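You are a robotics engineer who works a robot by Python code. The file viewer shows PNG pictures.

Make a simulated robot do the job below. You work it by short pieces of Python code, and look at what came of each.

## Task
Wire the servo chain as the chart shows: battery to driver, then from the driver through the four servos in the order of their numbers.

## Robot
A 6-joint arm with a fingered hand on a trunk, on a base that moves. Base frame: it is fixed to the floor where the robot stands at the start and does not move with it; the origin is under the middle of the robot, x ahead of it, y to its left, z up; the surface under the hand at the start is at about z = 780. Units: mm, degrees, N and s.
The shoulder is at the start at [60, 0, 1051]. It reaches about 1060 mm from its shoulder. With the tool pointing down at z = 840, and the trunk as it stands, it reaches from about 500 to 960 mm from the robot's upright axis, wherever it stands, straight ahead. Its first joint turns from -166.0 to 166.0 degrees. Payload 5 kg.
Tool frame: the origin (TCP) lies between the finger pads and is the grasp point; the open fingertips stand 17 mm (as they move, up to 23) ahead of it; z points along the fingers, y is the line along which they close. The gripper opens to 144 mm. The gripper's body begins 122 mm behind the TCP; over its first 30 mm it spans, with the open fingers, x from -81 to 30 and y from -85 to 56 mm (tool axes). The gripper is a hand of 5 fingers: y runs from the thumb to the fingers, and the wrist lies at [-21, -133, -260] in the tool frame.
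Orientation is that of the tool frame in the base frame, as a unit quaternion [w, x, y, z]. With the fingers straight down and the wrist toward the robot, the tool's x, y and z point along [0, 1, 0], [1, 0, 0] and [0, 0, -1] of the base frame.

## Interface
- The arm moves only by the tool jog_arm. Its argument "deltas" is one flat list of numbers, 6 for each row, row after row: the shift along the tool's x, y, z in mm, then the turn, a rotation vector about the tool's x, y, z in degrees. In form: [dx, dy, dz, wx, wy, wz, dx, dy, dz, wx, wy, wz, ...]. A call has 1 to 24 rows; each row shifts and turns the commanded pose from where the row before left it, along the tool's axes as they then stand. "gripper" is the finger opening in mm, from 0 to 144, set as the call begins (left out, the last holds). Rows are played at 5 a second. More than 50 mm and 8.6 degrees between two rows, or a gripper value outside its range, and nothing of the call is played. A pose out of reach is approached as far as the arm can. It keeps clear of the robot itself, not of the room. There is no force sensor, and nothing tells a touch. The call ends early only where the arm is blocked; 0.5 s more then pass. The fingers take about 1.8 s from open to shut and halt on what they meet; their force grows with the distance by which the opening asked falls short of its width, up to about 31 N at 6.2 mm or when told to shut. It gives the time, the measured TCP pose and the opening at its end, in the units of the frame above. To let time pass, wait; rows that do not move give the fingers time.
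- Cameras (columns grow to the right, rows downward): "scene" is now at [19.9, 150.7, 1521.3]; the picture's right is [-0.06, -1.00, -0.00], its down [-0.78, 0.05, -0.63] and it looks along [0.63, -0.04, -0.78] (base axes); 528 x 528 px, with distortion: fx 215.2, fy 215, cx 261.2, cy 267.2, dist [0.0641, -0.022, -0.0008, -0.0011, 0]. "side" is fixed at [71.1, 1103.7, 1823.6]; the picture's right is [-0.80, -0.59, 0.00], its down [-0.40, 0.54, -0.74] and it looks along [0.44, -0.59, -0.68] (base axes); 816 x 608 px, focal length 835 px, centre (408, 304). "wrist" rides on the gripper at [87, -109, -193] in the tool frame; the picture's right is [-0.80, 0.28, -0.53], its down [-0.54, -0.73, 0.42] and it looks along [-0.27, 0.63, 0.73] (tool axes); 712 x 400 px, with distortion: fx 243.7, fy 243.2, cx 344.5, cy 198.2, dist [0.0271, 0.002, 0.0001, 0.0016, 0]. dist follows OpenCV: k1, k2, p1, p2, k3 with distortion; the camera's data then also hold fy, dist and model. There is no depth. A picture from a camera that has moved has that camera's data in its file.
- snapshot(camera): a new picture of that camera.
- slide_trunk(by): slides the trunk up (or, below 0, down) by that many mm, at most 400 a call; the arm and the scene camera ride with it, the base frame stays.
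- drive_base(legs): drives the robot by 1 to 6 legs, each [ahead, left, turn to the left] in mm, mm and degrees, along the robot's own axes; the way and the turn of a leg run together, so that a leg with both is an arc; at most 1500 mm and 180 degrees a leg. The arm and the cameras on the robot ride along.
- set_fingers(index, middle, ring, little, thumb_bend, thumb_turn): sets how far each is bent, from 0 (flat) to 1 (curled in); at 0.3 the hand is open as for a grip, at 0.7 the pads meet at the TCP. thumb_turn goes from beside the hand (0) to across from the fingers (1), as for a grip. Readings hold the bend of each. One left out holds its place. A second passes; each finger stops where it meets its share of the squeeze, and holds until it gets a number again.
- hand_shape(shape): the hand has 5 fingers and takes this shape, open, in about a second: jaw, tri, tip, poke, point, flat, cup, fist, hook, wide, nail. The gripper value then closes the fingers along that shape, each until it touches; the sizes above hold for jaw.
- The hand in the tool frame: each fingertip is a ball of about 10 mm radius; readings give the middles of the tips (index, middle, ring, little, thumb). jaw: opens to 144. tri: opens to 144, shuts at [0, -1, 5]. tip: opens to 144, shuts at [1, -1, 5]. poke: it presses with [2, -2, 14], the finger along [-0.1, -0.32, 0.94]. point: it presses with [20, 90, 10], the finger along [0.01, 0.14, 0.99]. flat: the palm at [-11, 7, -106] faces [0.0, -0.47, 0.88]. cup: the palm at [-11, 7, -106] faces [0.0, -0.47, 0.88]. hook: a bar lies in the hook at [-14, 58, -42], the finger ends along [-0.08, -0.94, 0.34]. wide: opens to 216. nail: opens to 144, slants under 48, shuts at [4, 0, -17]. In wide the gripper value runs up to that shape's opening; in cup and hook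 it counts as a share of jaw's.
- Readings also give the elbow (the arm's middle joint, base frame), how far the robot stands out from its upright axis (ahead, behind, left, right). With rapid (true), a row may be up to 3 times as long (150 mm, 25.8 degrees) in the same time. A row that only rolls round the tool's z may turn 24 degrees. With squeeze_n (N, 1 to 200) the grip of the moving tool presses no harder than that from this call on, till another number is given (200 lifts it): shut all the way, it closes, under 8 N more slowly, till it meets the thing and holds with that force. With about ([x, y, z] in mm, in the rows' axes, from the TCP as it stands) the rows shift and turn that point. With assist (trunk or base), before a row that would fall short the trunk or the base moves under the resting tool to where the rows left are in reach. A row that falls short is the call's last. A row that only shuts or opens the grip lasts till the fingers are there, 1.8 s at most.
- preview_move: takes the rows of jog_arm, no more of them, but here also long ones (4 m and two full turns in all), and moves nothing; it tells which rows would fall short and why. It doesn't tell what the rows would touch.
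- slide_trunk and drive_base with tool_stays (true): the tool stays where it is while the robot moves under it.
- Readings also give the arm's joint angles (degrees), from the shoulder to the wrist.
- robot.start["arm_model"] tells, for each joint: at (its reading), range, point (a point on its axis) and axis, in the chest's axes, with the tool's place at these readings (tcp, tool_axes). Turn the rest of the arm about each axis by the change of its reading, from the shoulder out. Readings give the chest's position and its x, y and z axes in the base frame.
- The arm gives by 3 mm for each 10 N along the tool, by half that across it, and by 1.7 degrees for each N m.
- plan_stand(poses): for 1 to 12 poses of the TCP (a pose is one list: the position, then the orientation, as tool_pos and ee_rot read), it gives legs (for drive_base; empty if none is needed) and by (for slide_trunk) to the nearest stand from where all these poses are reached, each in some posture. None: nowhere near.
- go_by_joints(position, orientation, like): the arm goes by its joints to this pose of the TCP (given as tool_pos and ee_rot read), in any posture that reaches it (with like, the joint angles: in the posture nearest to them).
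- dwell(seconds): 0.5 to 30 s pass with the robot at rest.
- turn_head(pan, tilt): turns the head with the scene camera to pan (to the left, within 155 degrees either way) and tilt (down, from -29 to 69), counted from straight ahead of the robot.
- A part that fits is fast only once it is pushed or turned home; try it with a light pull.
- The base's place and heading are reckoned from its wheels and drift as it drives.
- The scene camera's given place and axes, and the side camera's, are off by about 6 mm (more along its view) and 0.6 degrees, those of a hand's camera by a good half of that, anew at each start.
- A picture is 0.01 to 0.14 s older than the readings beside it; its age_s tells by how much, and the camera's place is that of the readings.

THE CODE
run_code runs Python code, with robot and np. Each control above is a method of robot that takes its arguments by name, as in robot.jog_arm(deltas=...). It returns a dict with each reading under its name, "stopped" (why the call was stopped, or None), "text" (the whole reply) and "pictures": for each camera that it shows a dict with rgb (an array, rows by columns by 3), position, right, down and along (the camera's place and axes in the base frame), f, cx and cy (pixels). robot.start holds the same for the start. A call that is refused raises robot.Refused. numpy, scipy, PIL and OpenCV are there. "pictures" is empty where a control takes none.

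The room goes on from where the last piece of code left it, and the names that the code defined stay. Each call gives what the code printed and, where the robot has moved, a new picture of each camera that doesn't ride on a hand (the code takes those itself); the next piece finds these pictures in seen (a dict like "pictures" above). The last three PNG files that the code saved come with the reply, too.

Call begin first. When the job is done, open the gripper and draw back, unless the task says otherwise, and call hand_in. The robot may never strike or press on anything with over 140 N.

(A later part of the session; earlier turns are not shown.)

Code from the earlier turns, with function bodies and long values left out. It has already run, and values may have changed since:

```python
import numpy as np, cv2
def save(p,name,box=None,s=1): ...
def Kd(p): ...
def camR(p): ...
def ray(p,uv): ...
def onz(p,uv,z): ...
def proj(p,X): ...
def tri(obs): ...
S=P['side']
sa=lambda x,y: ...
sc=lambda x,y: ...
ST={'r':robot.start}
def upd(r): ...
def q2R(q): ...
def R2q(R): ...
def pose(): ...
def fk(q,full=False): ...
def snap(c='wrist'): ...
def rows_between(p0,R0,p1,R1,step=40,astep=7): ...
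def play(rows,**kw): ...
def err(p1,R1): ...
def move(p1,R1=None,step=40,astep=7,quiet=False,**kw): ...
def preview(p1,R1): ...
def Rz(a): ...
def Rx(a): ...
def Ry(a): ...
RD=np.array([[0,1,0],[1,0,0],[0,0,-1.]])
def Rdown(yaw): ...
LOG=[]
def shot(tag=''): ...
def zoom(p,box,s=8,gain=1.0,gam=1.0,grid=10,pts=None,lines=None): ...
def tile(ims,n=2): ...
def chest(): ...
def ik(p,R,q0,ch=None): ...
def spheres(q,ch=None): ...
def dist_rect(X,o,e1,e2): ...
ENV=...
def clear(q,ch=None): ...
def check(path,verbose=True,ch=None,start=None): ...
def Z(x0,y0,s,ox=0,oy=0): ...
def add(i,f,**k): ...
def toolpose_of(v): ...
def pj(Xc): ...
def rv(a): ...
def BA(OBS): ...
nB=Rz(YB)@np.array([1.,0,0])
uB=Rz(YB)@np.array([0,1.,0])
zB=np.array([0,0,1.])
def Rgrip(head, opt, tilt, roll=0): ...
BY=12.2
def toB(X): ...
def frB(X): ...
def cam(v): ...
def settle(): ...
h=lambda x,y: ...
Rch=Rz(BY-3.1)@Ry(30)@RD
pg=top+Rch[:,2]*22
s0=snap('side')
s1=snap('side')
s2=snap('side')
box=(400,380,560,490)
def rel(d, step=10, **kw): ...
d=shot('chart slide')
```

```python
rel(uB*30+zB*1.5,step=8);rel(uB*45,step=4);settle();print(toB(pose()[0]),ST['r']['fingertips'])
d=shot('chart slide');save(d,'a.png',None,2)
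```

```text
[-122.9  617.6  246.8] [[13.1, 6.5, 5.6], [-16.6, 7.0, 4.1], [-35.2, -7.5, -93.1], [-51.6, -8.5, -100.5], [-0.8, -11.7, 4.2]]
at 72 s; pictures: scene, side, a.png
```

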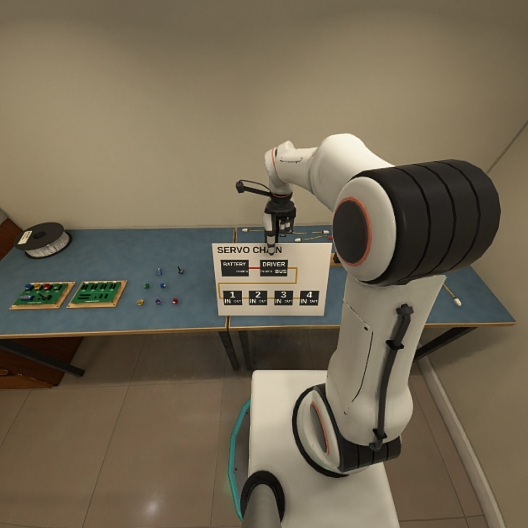

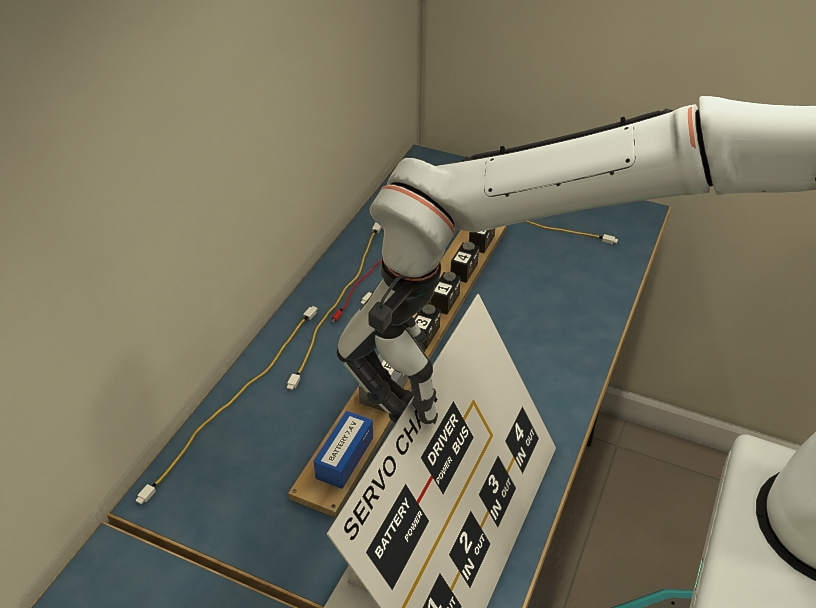

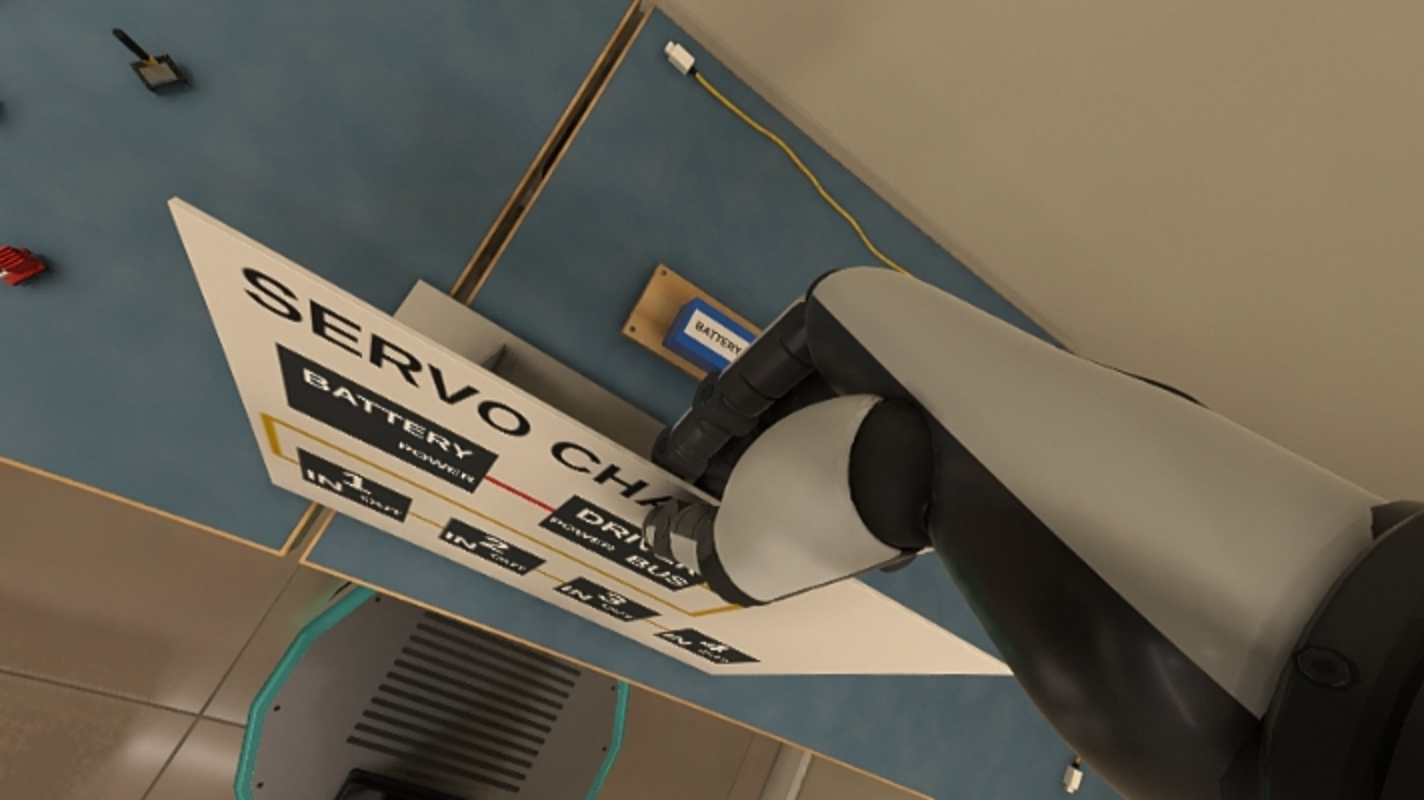

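```python
D=cam(d)
print('red',toB(onz(D,h(48,266),779)),'dark',toB(onz(D,h(190,84),779)),'chart',toB(onz(D,h(420,280),781)),toB(onz(D,h(271,481),781)),toB(onz(D,h(708,673),781)))
rel(uB*130,step=10);settle();print(toB(pose()[0]),ST['r']['fingertips'])
d=shot('chart slide');save(d,'a.png',None,2)
```

```text
red [-181.9 1009.4    0. ] dark [ -22.8 1015.5    0. ] chart [-65.  823.2   2. ] [-256.8  829.3    2. ] [-265.9  411.7    2. ]
[-121.7  747.3  249. ] [[13.1, 6.5, 5.6], [-14.3, 7.5, 5.5], [-35.2, -7.5, -93.1], [-51.6, -8.5, -100.5], [0.4, -11.4, 3.9]]
at 75 s; pictures: scene, side, a.png
```

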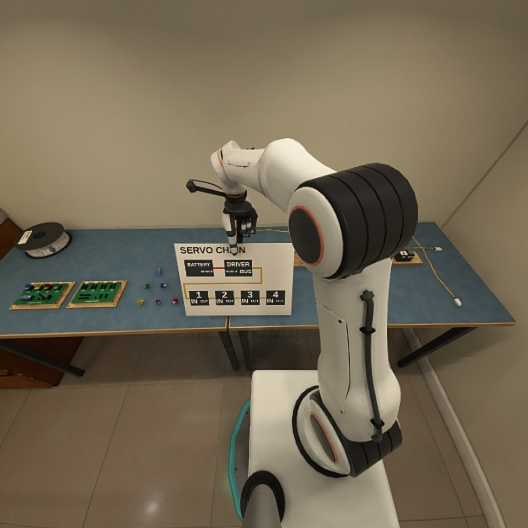

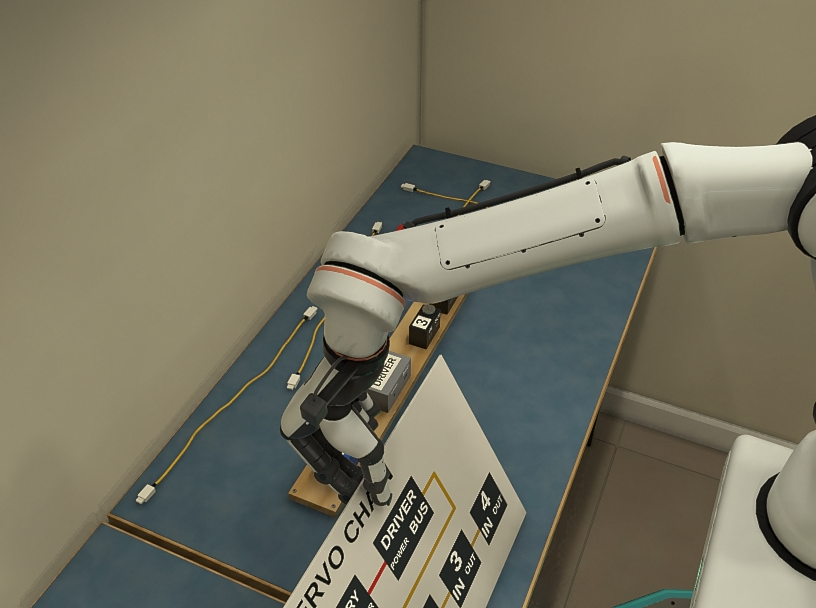

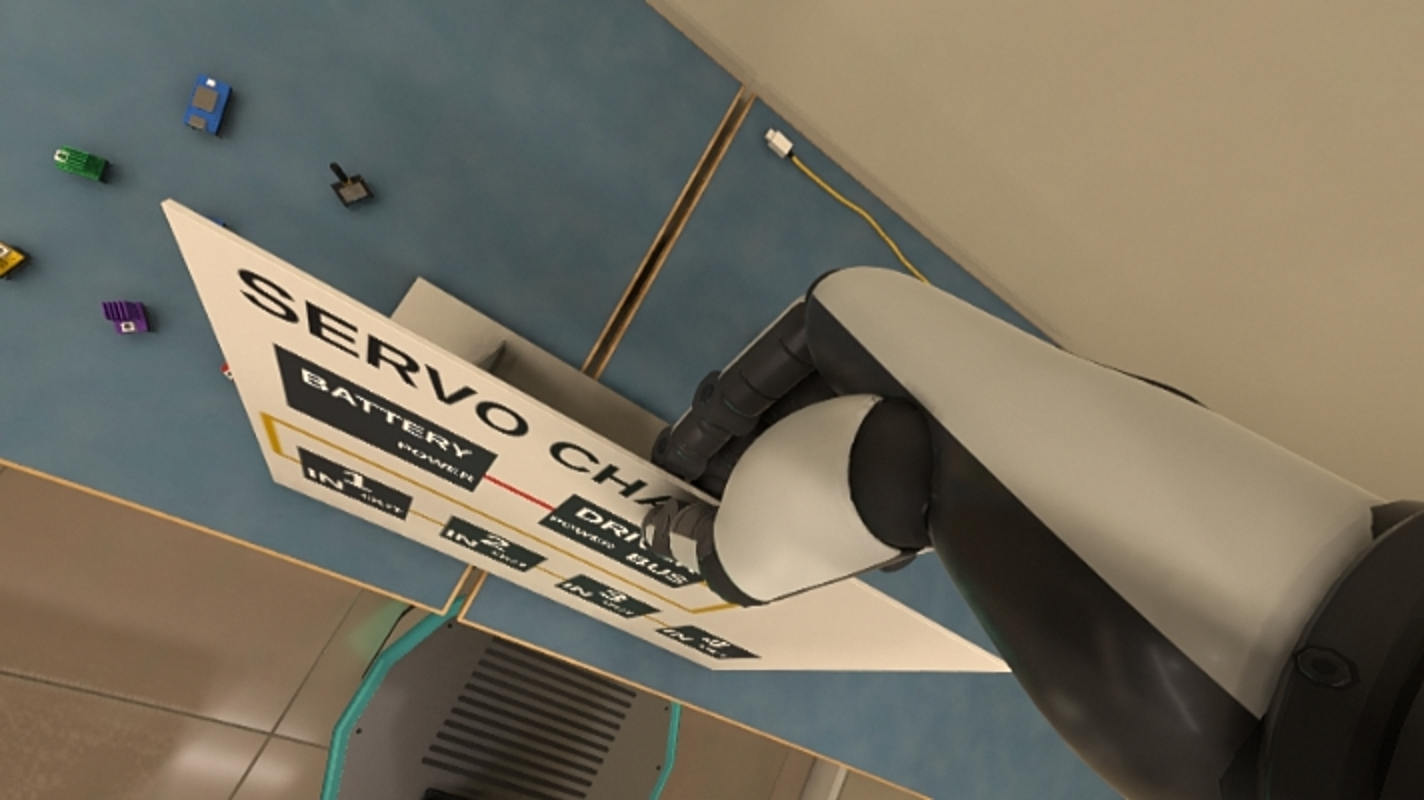

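```python
rel(uB*25-nB*12-zB*3.5,step=6);settle();CHP=toB(pose()[0]);print(CHP)
upd(robot.jog_arm(deltas=[0]*6,gripper=50));settle()
rel(-Rch[:,2]*90,step=15);settle()
d=shot('chart parked');save(d,'a.png',None,2)
```

```text
[-135.9  773.   244.1]
at 82 s; pictures: scene, side, a.png
```

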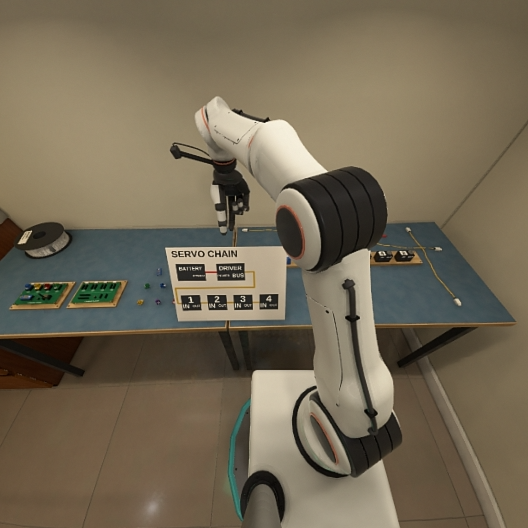

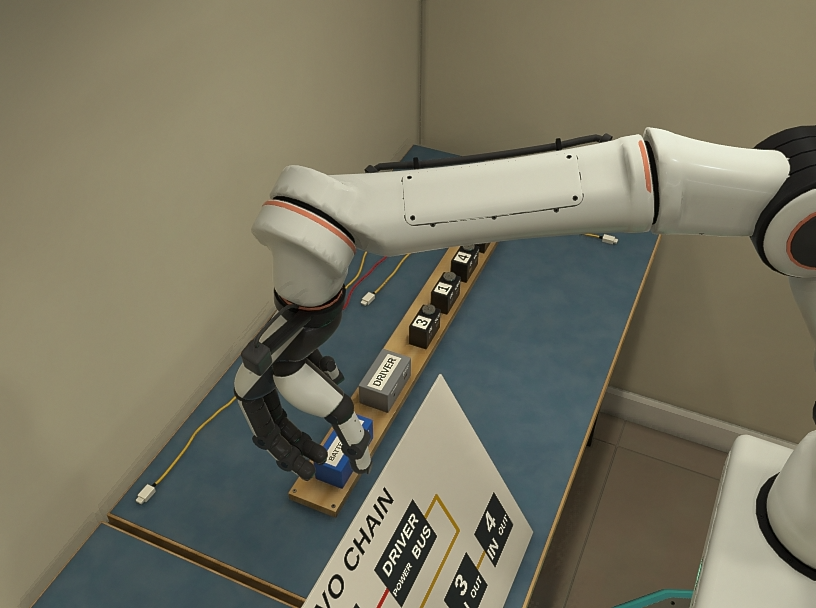

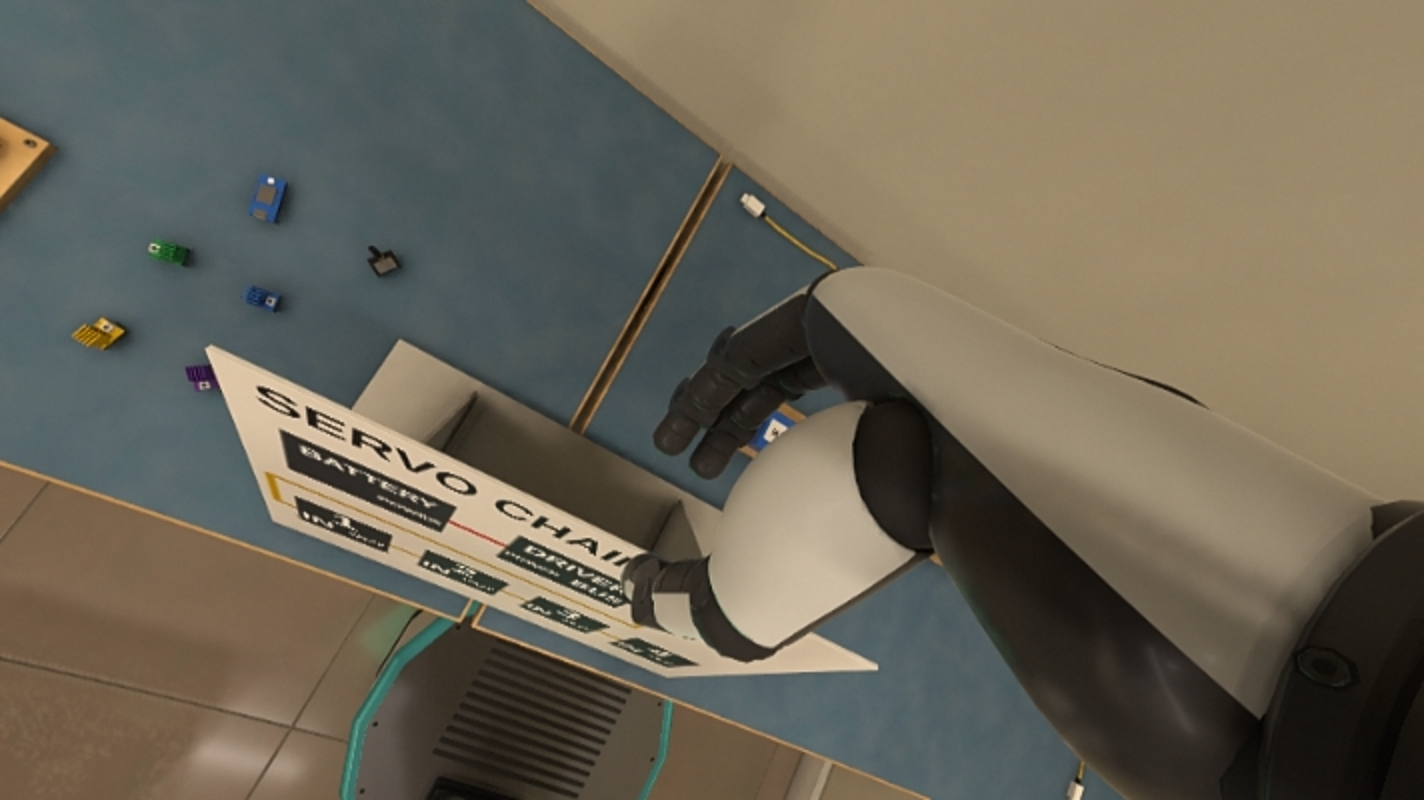

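```python
D=cam(d)
print('chart',toB(onz(D,h(400,339),781)),toB(onz(D,h(272,519),781)),toB(onz(D,h(668,676),781)))
def setchart(br,bl):
    br=np.array(br,float);bl=np.array(bl,float);e=bl-br;nn=np.array([e[1],-e[0],0])/np.linalg.norm(e)
    ENV['chart']=[frB(br),frB(bl)-frB(br),(nn*152+[0,0,261])@Rz(BY).T]
setchart([-278,565,2],[-268,985,2])
def RB(yaw,tilt=0,roll=0): return Rz(BY+yaw)@Ry(roll)@Rx(tilt)@RD   # yaw relative to the board; roll>0 leans wrist toward tool +y; tilt>0 leans wrist toward tool -x
path=[(frB([-60,500,360]),RB(0)),(frB([-60,400,300]),RB(0))]
check(path)
for p,R in path: move(p,R)
upd(robot.hand_shape(shape='tip'));upd(robot.jog_arm(deltas=[0]*6,gripper=30))
r=upd(robot.drive_base(legs=[[0,-270,0],[70,0,0]]));print(r['robot x, y, heading'],toB(r['chest position']),toB(r['tool_pos']))
path=[(frB([-60,400,150]),RB(0)),(frB([-40,400,80]),RB(0,0,-10)),(frB([-40,260,80]),RB(10,0,-10)),(frB([-40,120,80]),RB(10,0,-10)),(frB([-40,-30,80]),RB(0,0,-10)),(frB([-60,-60,70]),RB(45)),(frB([-80,-20,70]),RB(90,-15)),(frB([-80,170,60]),RB(90,0)),(frB([-80,330,60]),RB(70,-15)),(frB([-60,460,70]),RB(60,0))]
check(path);
```

```text
chart [-86.4 980.8   2. ] [-278.5  984.2    2. ] [-279.3  561.3    2. ]
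[ 539.9  463.7 1139. ] q [  2.1  -3.3 108.1  -8.7  44.4 -16. ] ikerr 0.0 dq 5 {'chart': (58, 0), 'wallR': (815, 10), 'wallB': (275, 11)}
[ 561.  366. 1079.] q [ 15.2   1.5 111.4   8.4  37.5 -37.8] ikerr 0.0 dq 6 {'chart': (112, 1), 'wallR': (715, 10), 'wallB': (288, 4)}
at [ 543.   463.4 1142.6] err [ 3.1 -0.3  3.6] [ 0.4 -0.2  0.1] gap 51.2 q [2.1, -3.1, 0.0, 107.5, -8.3, 44.7, -16.4]
at [ 563.1  367.6 1078.3] err [ 2.1  1.6 -0.7] [-0.5 -0.1 -0.1] gap 51.2 q [14.4, 1.8, 0.0, 111.3, 7.0, 36.9, -35.8]
[59.1, 75.7, 11.3] [-611.2  222.2  332.8] [  9.6 123.7 297.9]
[561. 366. 929.] q [-24.6   6.6 129.7 -62.5  19.2  71.1] ikerr 0.0 dq 13 {'chart': (95, 18), 'wallR': (464, 10), 'wallB': (227, 4)}
[580.6 370.2 859. ] q [ -26.    17.6  134.6 -138.    28.1  144.1] ikerr 0.0 dq 30 {'chart': (60, 18), 'wallR': (549, 20), 'wallB': (280, 3)}
[610.2 233.4 859. ] q [  -6.8   13.2  137.4 -164.    16.9  152.8] ikerr 32.2 dq 13 {'chart': (90, 18), 'wallR': (549, 20), 'wallB': (277, 3)}
[639.7  96.5 859. ] q [   8.8   14.4  132.1 -164.     6.6  145.4] ikerr 61.9 dq 3 {'chart': (195, 18), 'wallR': (464, 10), 'wallB': (267, 11)}
[671.4 -50.1 859. ] q [  24.3   20.5  122.2 -164.     0.5  144. ] ikerr 69.1 dq 3 {'chart': (304, 18), 'wallR': (313, 10), 'wallB': (258, 4)}
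[658.2 -83.6 849. ] q [  42.6   37.7   96.7 -115.3  -64.8   78. ] ikerr 0.0 dq 83 {'chart': (453, 20), 'wallR': (172, 40), 'wallB': (267, 12)}
[630.2 -48.8 849. ] q [  40.6   37.8   97.  -117.6  -80.7   43.9] ikerr 0.0 dq 6 {'chart': (453, 20), 'wallR': (173, 40), 'wallB': (273, 12)}
[590.1 137.  839. ] q [  19.7   33.7  105.6 -120.   -73.2   64.1] ikerr 0.0 dq 3 {'chart': (343, 4), 'wallR': (215, 40), 'wallB': (286, 10)}
[556.3 293.3 839. ] q [ -0.8  18.3 132.6 -84.1 -34.5  34.5] ikerr 0.0 dq 11 {'chart': (183, 4), 'wallR': (406, 40), 'wallB': (289, 10)}
[548.3 424.6 849. ] q [-15.1  24.6 119.1 -99.2 -31.1  77.7] ikerr 0.0 dq 9 {'chart': (107, 13), 'wallR': (549, 20), 'wallB': (261, 12)}
at 91 s; pictures: scene, side
```

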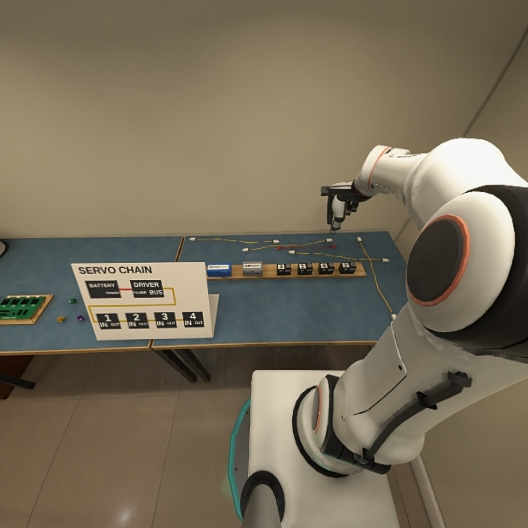

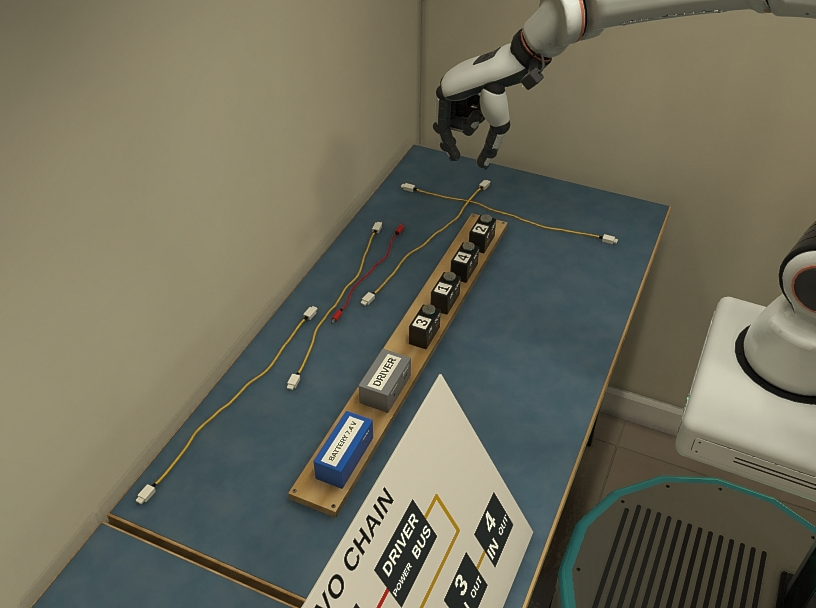

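```python
cp,cR=chest()
path=[(frB([-40,-30,90]),RB(0,0,-5)),(frB([-40,120,90]),RB(15,0,-5)),(frB([-40,260,90]),RB(25,0,-5)),(frB([-30,400,90]),RB(30,0,0)),(frB([-60,460,70]),RB(65,0)),(frB([-80,330,60]),RB(80,-15)),(frB([-60,170,60]),RB(90,0)),(frB([-80,-20,70]),RB(90,-15)),(frB([-60,-60,70]),RB(45)),(frB([189,-4,60]),RB(0)),(frB([233,290,60]),RB(0)),(frB([120,290,60]),RB(90))]
for dz in(-100,-180):
    ch=(cp+[0,0,dz],cR);p,R=pose();q,_=ik(p+[0,0,dz],R,ST['r']['joint angles'],ch);print(dz)
    check(path,ch=ch,start=(p+[0,0,dz],R,q))
```

```text
-100
[671.4 -50.1 869. ] q [ 36.6  11.5 118.5  52.7  32.2 -95.7] ikerr 0.0 dq 9 {'chart': (358, 18), 'wallR': (285, 10), 'wallB': (229, 4)}
[639.7  96.5 869. ] q [  23.     4.9  126.9   55.6   32.3 -100.1] ikerr 0.0 dq 3 {'chart': (366, 18), 'wallR': (313, 40), 'wallB': (271, 12)}
[610.2 233.4 869. ] q [  6.1   2.2 130.1  58.   26.7 -94.5] ikerr 0.0 dq 4 {'chart': (257, 18), 'wallR': (424, 40), 'wallB': (263, 12)}
[590.3 372.3 869. ] q [-13.5   7.3 121.8  29.6  21.1 -52.9] ikerr 0.0 dq 9 {'chart': (123, 18), 'wallR': (545, 40), 'wallB': (241, 12)}
[548.3 424.6 849. ] q [ -14.3   14.8  115.3   40.9   42.7 -101.9] ikerr 0.0 dq 14 {'chart': (108, 13), 'wallR': (549, 20), 'wallB': (243, 12)}
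[556.3 293.3 839. ] q [   1.2    7.4  127.5   46.2   48.4 -144.4] ikerr 0.0 dq 9 {'chart': (119, 4), 'wallR': (545, 26), 'wallB': (270, 12)}
[609.6 141.2 839. ] q [  18.9   26.3  100.2   11.8   85.4 -152. ] ikerr 0.0 dq 7 {'chart': (210, 4), 'wallR': (378, 40), 'wallB': (266, 10)}
[630.2 -48.8 849. ] q [  38.6   27.8   95.5    9.2   88.4 -172. ] ikerr 17.5 dq 4 {'chart': (372, 4), 'wallR': (204, 40), 'wallB': (273, 10)}
[658.2 -83.6 849. ] q [  42.6   28.7   94.8   21.8   74.2 -131.4] ikerr 0.0 dq 8 {'chart': (417, 20), 'wallR': (172, 40), 'wallB': (267, 12)}
[889.8  23.7 839. ] q [ 21.3  42.9  73.1  16.2  36.7 -49.6] ikerr 0.0 dq 13 {'chart': (417, 20), 'wallR': (186, 40), 'wallB': (42, 4)}
[870.7 320.4 839. ] q [ -5.   42.5  73.8 -13.4  31.1   0.3] ikerr 0.0 dq 6 {'chart': (276, 18), 'wallR': (339, 10), 'wallB': (-4, 4)}
[760.2 296.5 839. ] q [   4.5   50.5   60.    10.7   91.7 -134. ] ikerr 0.0 dq 18 {'chart': (269, 18), 'wallR': (495, 40), 'wallB': (4, 11)}
-180
[671.4 -50.1 869. ] q [ 36.6   5.1 113.8  35.7  40.  -80.5] ikerr 0.0 dq 8 {'chart': (347, 18), 'wallR': (285, 10), 'wallB': (231, 4)}
[639.7  96.5 869. ] q [ 23.   -2.2 122.   37.1  40.3 -83.2] ikerr 0.0 dq 3 {'chart': (366, 18), 'wallR': (313, 40), 'wallB': (271, 12)}
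[610.2 233.4 869. ] q [  6.1  -5.1 125.1  35.6  35.2 -74.3] ikerr 0.0 dq 4 {'chart': (257, 18), 'wallR': (424, 40), 'wallB': (263, 12)}
[590.3 372.3 869. ] q [-13.5   1.  116.6  13.8  32.9 -42.1] ikerr 0.0 dq 7 {'chart': (123, 18), 'wallR': (545, 40), 'wallB': (241, 12)}
[548.3 424.6 849. ] q [-14.3   8.4 110.9  29.1  51.4 -92.1] ikerr 0.0 dq 13 {'chart': (108, 13), 'wallR': (549, 20), 'wallB': (243, 12)}
[556.3 293.3 839. ] q [   1.2   -0.4  123.3   34.    56.8 -133.2] ikerr 0.0 dq 9 {'chart': (119, 4), 'wallR': (547, 26), 'wallB': (270, 12)}
[609.6 141.2 839. ] q [  19.    20.6   96.2    6.3   95.5 -150.3] ikerr 0.0 dq 7 {'chart': (210, 4), 'wallR': (378, 40), 'wallB': (266, 10)}
[630.2 -48.8 849. ] q [  39.1   22.4   91.6    4.7   98.5 -172. ] ikerr 14.3 dq 4 {'chart': (372, 4), 'wallR': (202, 40), 'wallB': (273, 10)}
[658.2 -83.6 849. ] q [  42.6   23.6   90.5   15.9   83.1 -127.8] ikerr 0.0 dq 9 {'chart': (389, 20), 'wallR': (172, 40), 'wallB': (267, 12)}
[889.8  23.7 839. ] q [ 21.3  38.7  68.5   8.8  46.2 -46.3] ikerr 0.0 dq 11 {'chart': (389, 20), 'wallR': (186, 40), 'wallB': (42, 4)}
[870.7 320.4 839. ] q [ -5.   38.2  69.2 -15.   41.4  -3.9] ikerr 0.0 dq 5 {'chart': (271, 36), 'wallR': (339, 10), 'wallB': (-4, 4)}
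[760.2 296.5 839. ] q [   4.5   47.1   54.5    5.8  101.1 -132.5] ikerr 0.0 dq 15 {'chart': (269, 18), 'wallR': (495, 40), 'wallB': (4, 11)}
at 91 s; pictures: none, as the robot has not moved
```

```python
upd(robot.slide_trunk(by=-150))
path=[(frB([-40,-30,90]),RB(0,0,-5)),(frB([-40,120,90]),RB(10,0,-10)),(frB([-40,260,90]),RB(10,0,-10)),(frB([-30,400,80]),RB(15,0,0)),(frB([-50,460,70]),RB(55,0)),(frB([-80,330,60]),RB(80,-15)),(frB([-70,170,60]),RB(90,15)),(frB([-70,0,70]),RB(70,-10)),(frB([-60,60,100]),RB(30,-25,15)),(frB([-20,200,100]),RB(-30,10,0))]
o=check(path)
SV=[]
if all(x[1]<1 and x[2]<20 and x[3]['chart'][0]>40 for x in o):
    for p,R in path:
        move(p,R,quiet=True);settle();SV.append(shot('survey'))
    save(tile([v['rgb'] for v in SV[:6]]),'a.png');save(tile([v['rgb'] for v in SV[6:]]),'b.png');print([v['id'] for v in SV])
```

```text
[671.4 -50.1 869. ] q [ 36.8   7.3 115.9  41.5  36.8 -85.6] ikerr 0.0 dq 9 {'chart': (351, 18), 'wallR': (285, 10), 'wallB': (229, 4)}
[639.7  96.5 869. ] q [ 23.5  -2.7 129.7  58.4  31.  -96.8] ikerr 0.0 dq 4 {'chart': (357, 18), 'wallR': (315, 40), 'wallB': (279, 3)}
[610.2 233.4 869. ] q [  1.5  -7.9 135.   51.1  12.9 -65.5] ikerr 0.0 dq 10 {'chart': (220, 18), 'wallR': (438, 40), 'wallB': (283, 3)}
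[590.3 372.3 859. ] q [-18.    2.2 121.5  -9.5  22.3  -0.3] ikerr 0.0 dq 21 {'chart': (84, 18), 'wallR': (550, 20), 'wallB': (251, 12)}
[558.1 426.7 849. ] q [-15.6   9.1 114.8  33.5  39.7 -82.7] ikerr 0.0 dq 18 {'chart': (93, 18), 'wallR': (550, 20), 'wallB': (248, 12)}
[556.3 293.3 839. ] q [   1.4    2.2  125.3   38.3   53.4 -137.2] ikerr 0.0 dq 11 {'chart': (126, 13), 'wallR': (548, 26), 'wallB': (262, 12)}
[599.9 139.1 839. ] q [  17.2   31.5   86.7   -3.7  107.4 -145.5] ikerr 0.0 dq 10 {'chart': (211, 4), 'wallR': (377, 40), 'wallB': (215, 40)}
[635.8 -27.1 849. ] q [  38.6   20.3   99.8   16.6   83.6 -154.6] ikerr 0.0 dq 5 {'chart': (376, 4), 'wallR': (225, 40), 'wallB': (241, 40)}
[632.9  33.7 879. ] q [ 15.9  -1.6 121.   -2.3  34.4 -71.5] ikerr 0.0 dq 22 {'chart': (374, 18), 'wallR': (259, 40), 'wallB': (272, 12)}
[642.4 179.  879. ] q [  1.1  -3.9 126.3 -31.5  25.8  45. ] ikerr 0.0 dq 14 {'chart': (236, 18), 'wallR': (440, 10), 'wallB': (258, 4)}
at 94 s; pictures: scene, side
```

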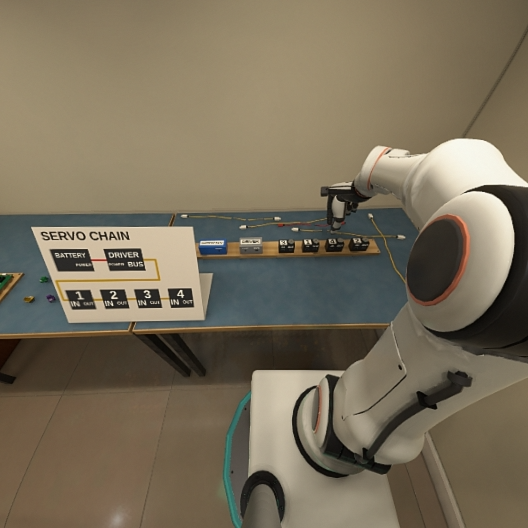

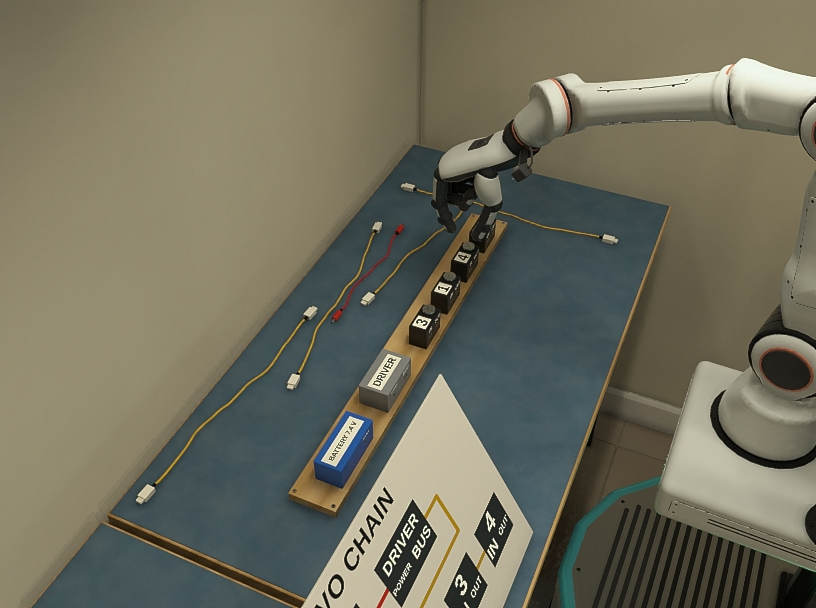

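```python
path=[(frB([-40,-30,90]),RB(0,0,-5)),(frB([-40,120,90]),RB(10,0,-10)),(frB([-40,260,90]),RB(20,0,-3)),(frB([-30,400,80]),RB(20,0,3)),(frB([-50,460,70]),RB(55,0)),(frB([-80,330,60]),RB(80,-15)),(frB([-70,170,60]),RB(90,15)),(frB([-70,0,70]),RB(70,-10)),(frB([-60,60,100]),RB(30,-25,15)),(frB([-20,200,100]),RB(-30,10,10))]
o=check(path,verbose=False);print([(round(x[1]),round(x[2]),x[3]['chart'][0]) for x in o])
if all(x[1]<1 and x[2]<25 and x[3]['chart'][0]>40 for x in o):
    for p,R in path:
        move(p,R,step=30,astep=5,quiet=True);settle();SV.append(shot('survey'))
    save(tile([v['rgb'] for v in SV[:6]]),'a.png');save(tile([v['rgb'] for v in SV[6:]]),'b.png');print([v['id'] for v in SV])
```

```text
[(0, 9, 351), (0, 4, 357), (0, 7, 240), (0, 11, 91), (0, 16, 99), (0, 11, 126), (0, 10, 211), (0, 5, 376), (0, 22, 374), (0, 10, 264)]
at [639.9  94.8 871.5] err [ 0.2 -1.7  2.5] [-0.5  0.2 -0.4] gap 26.0 q [23.0, -3.0, 0.0, 129.4, 56.7, 30.3, -94.4]
at [638.  -25.7 850.8] err [2.2 1.4 1.8] [-0.   0.5  0.3] gap 26.0 q [38.1, 20.4, 0.0, 99.1, 15.8, 84.3, -154.0]
[14, 15, 16, 17, 18, 19, 20, 21, 22, 23]
at 120 s; pictures: scene, side, a.png, b.png
```

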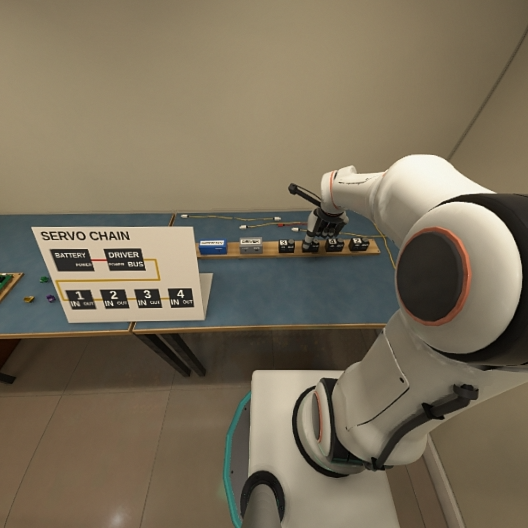

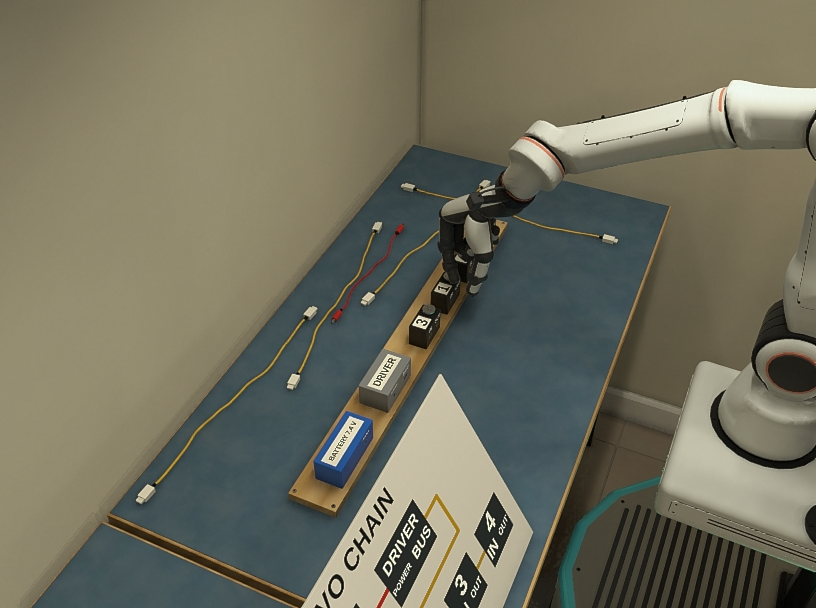

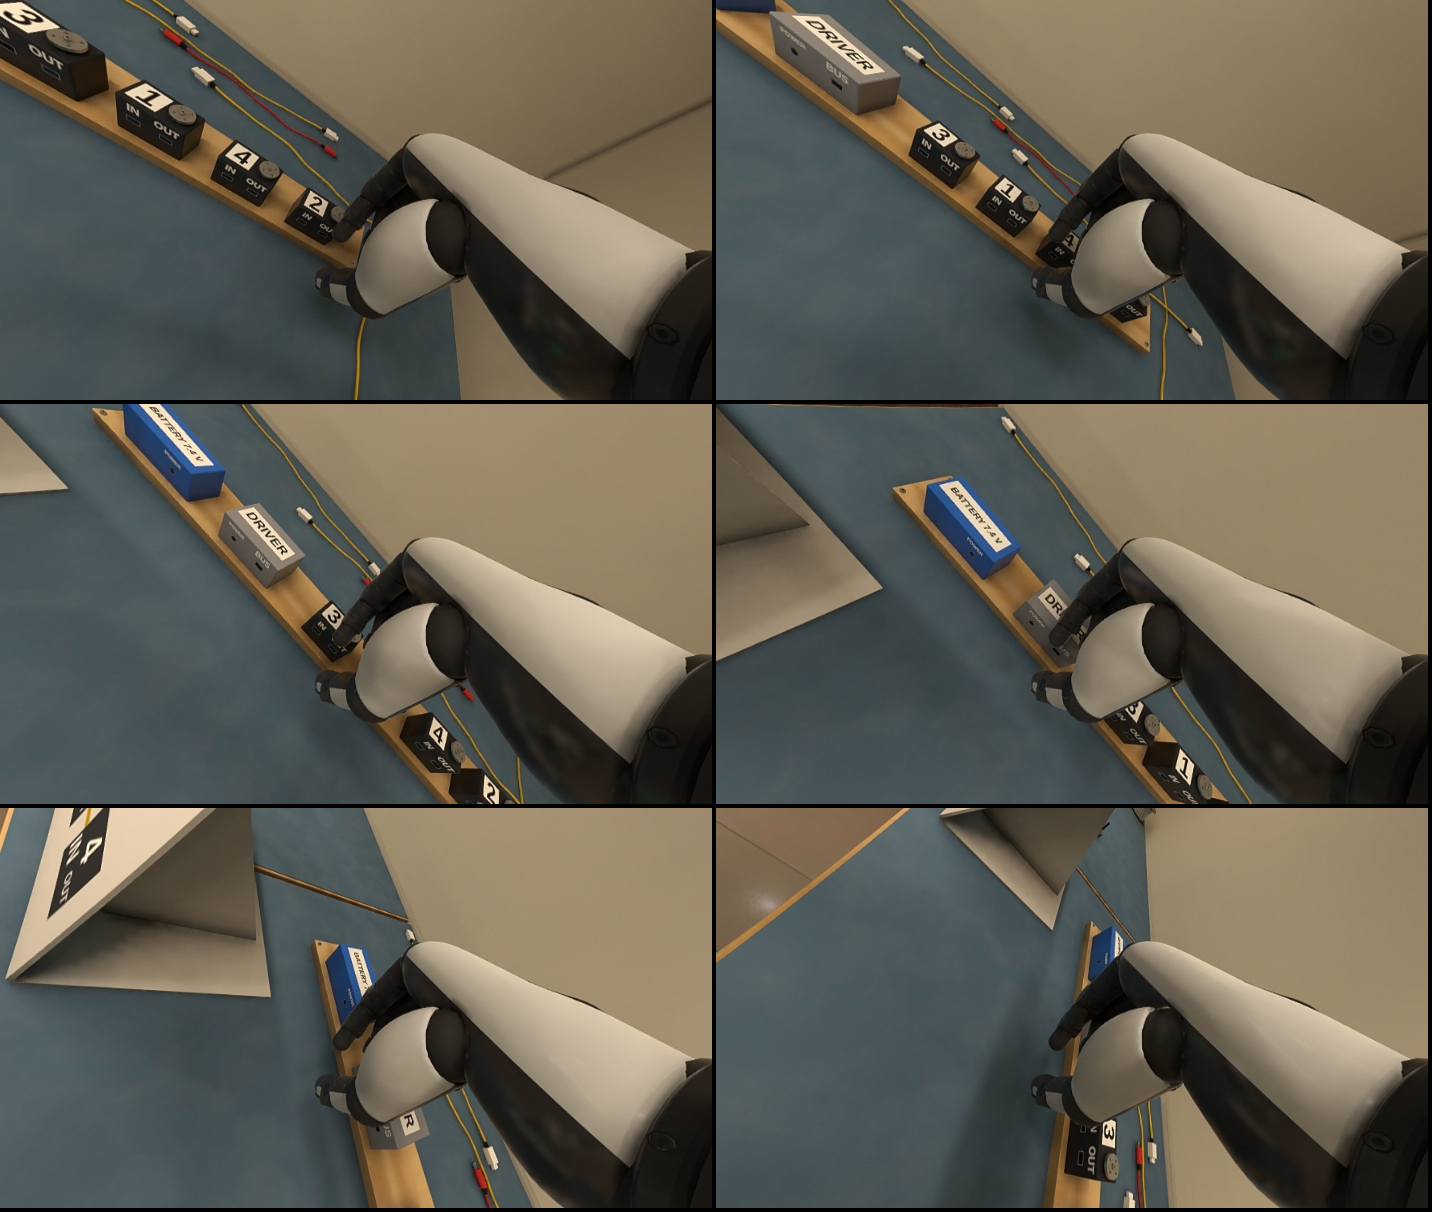

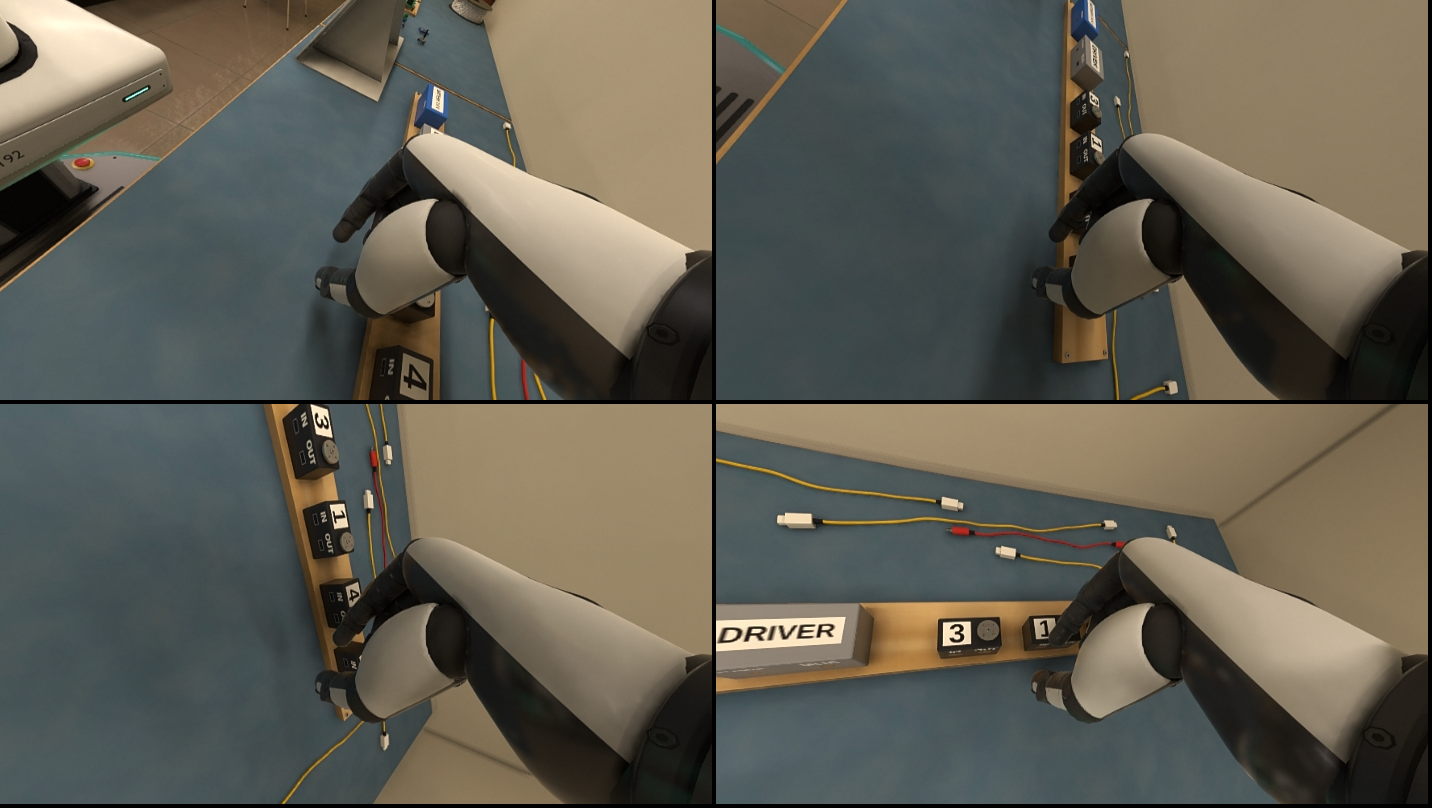

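```python
save(zoom(LOG[15],(40,0,280,200),5,gam=.7),'a.png')
save(zoom(LOG[16],(80,0,320,200),5,gam=.7),'b.png')
save(zoom(LOG[17],(160,60,380,270),5,gam=.7),'c.png')
```

```text
at 120 s; pictures: a.png, b.png, c.png
```

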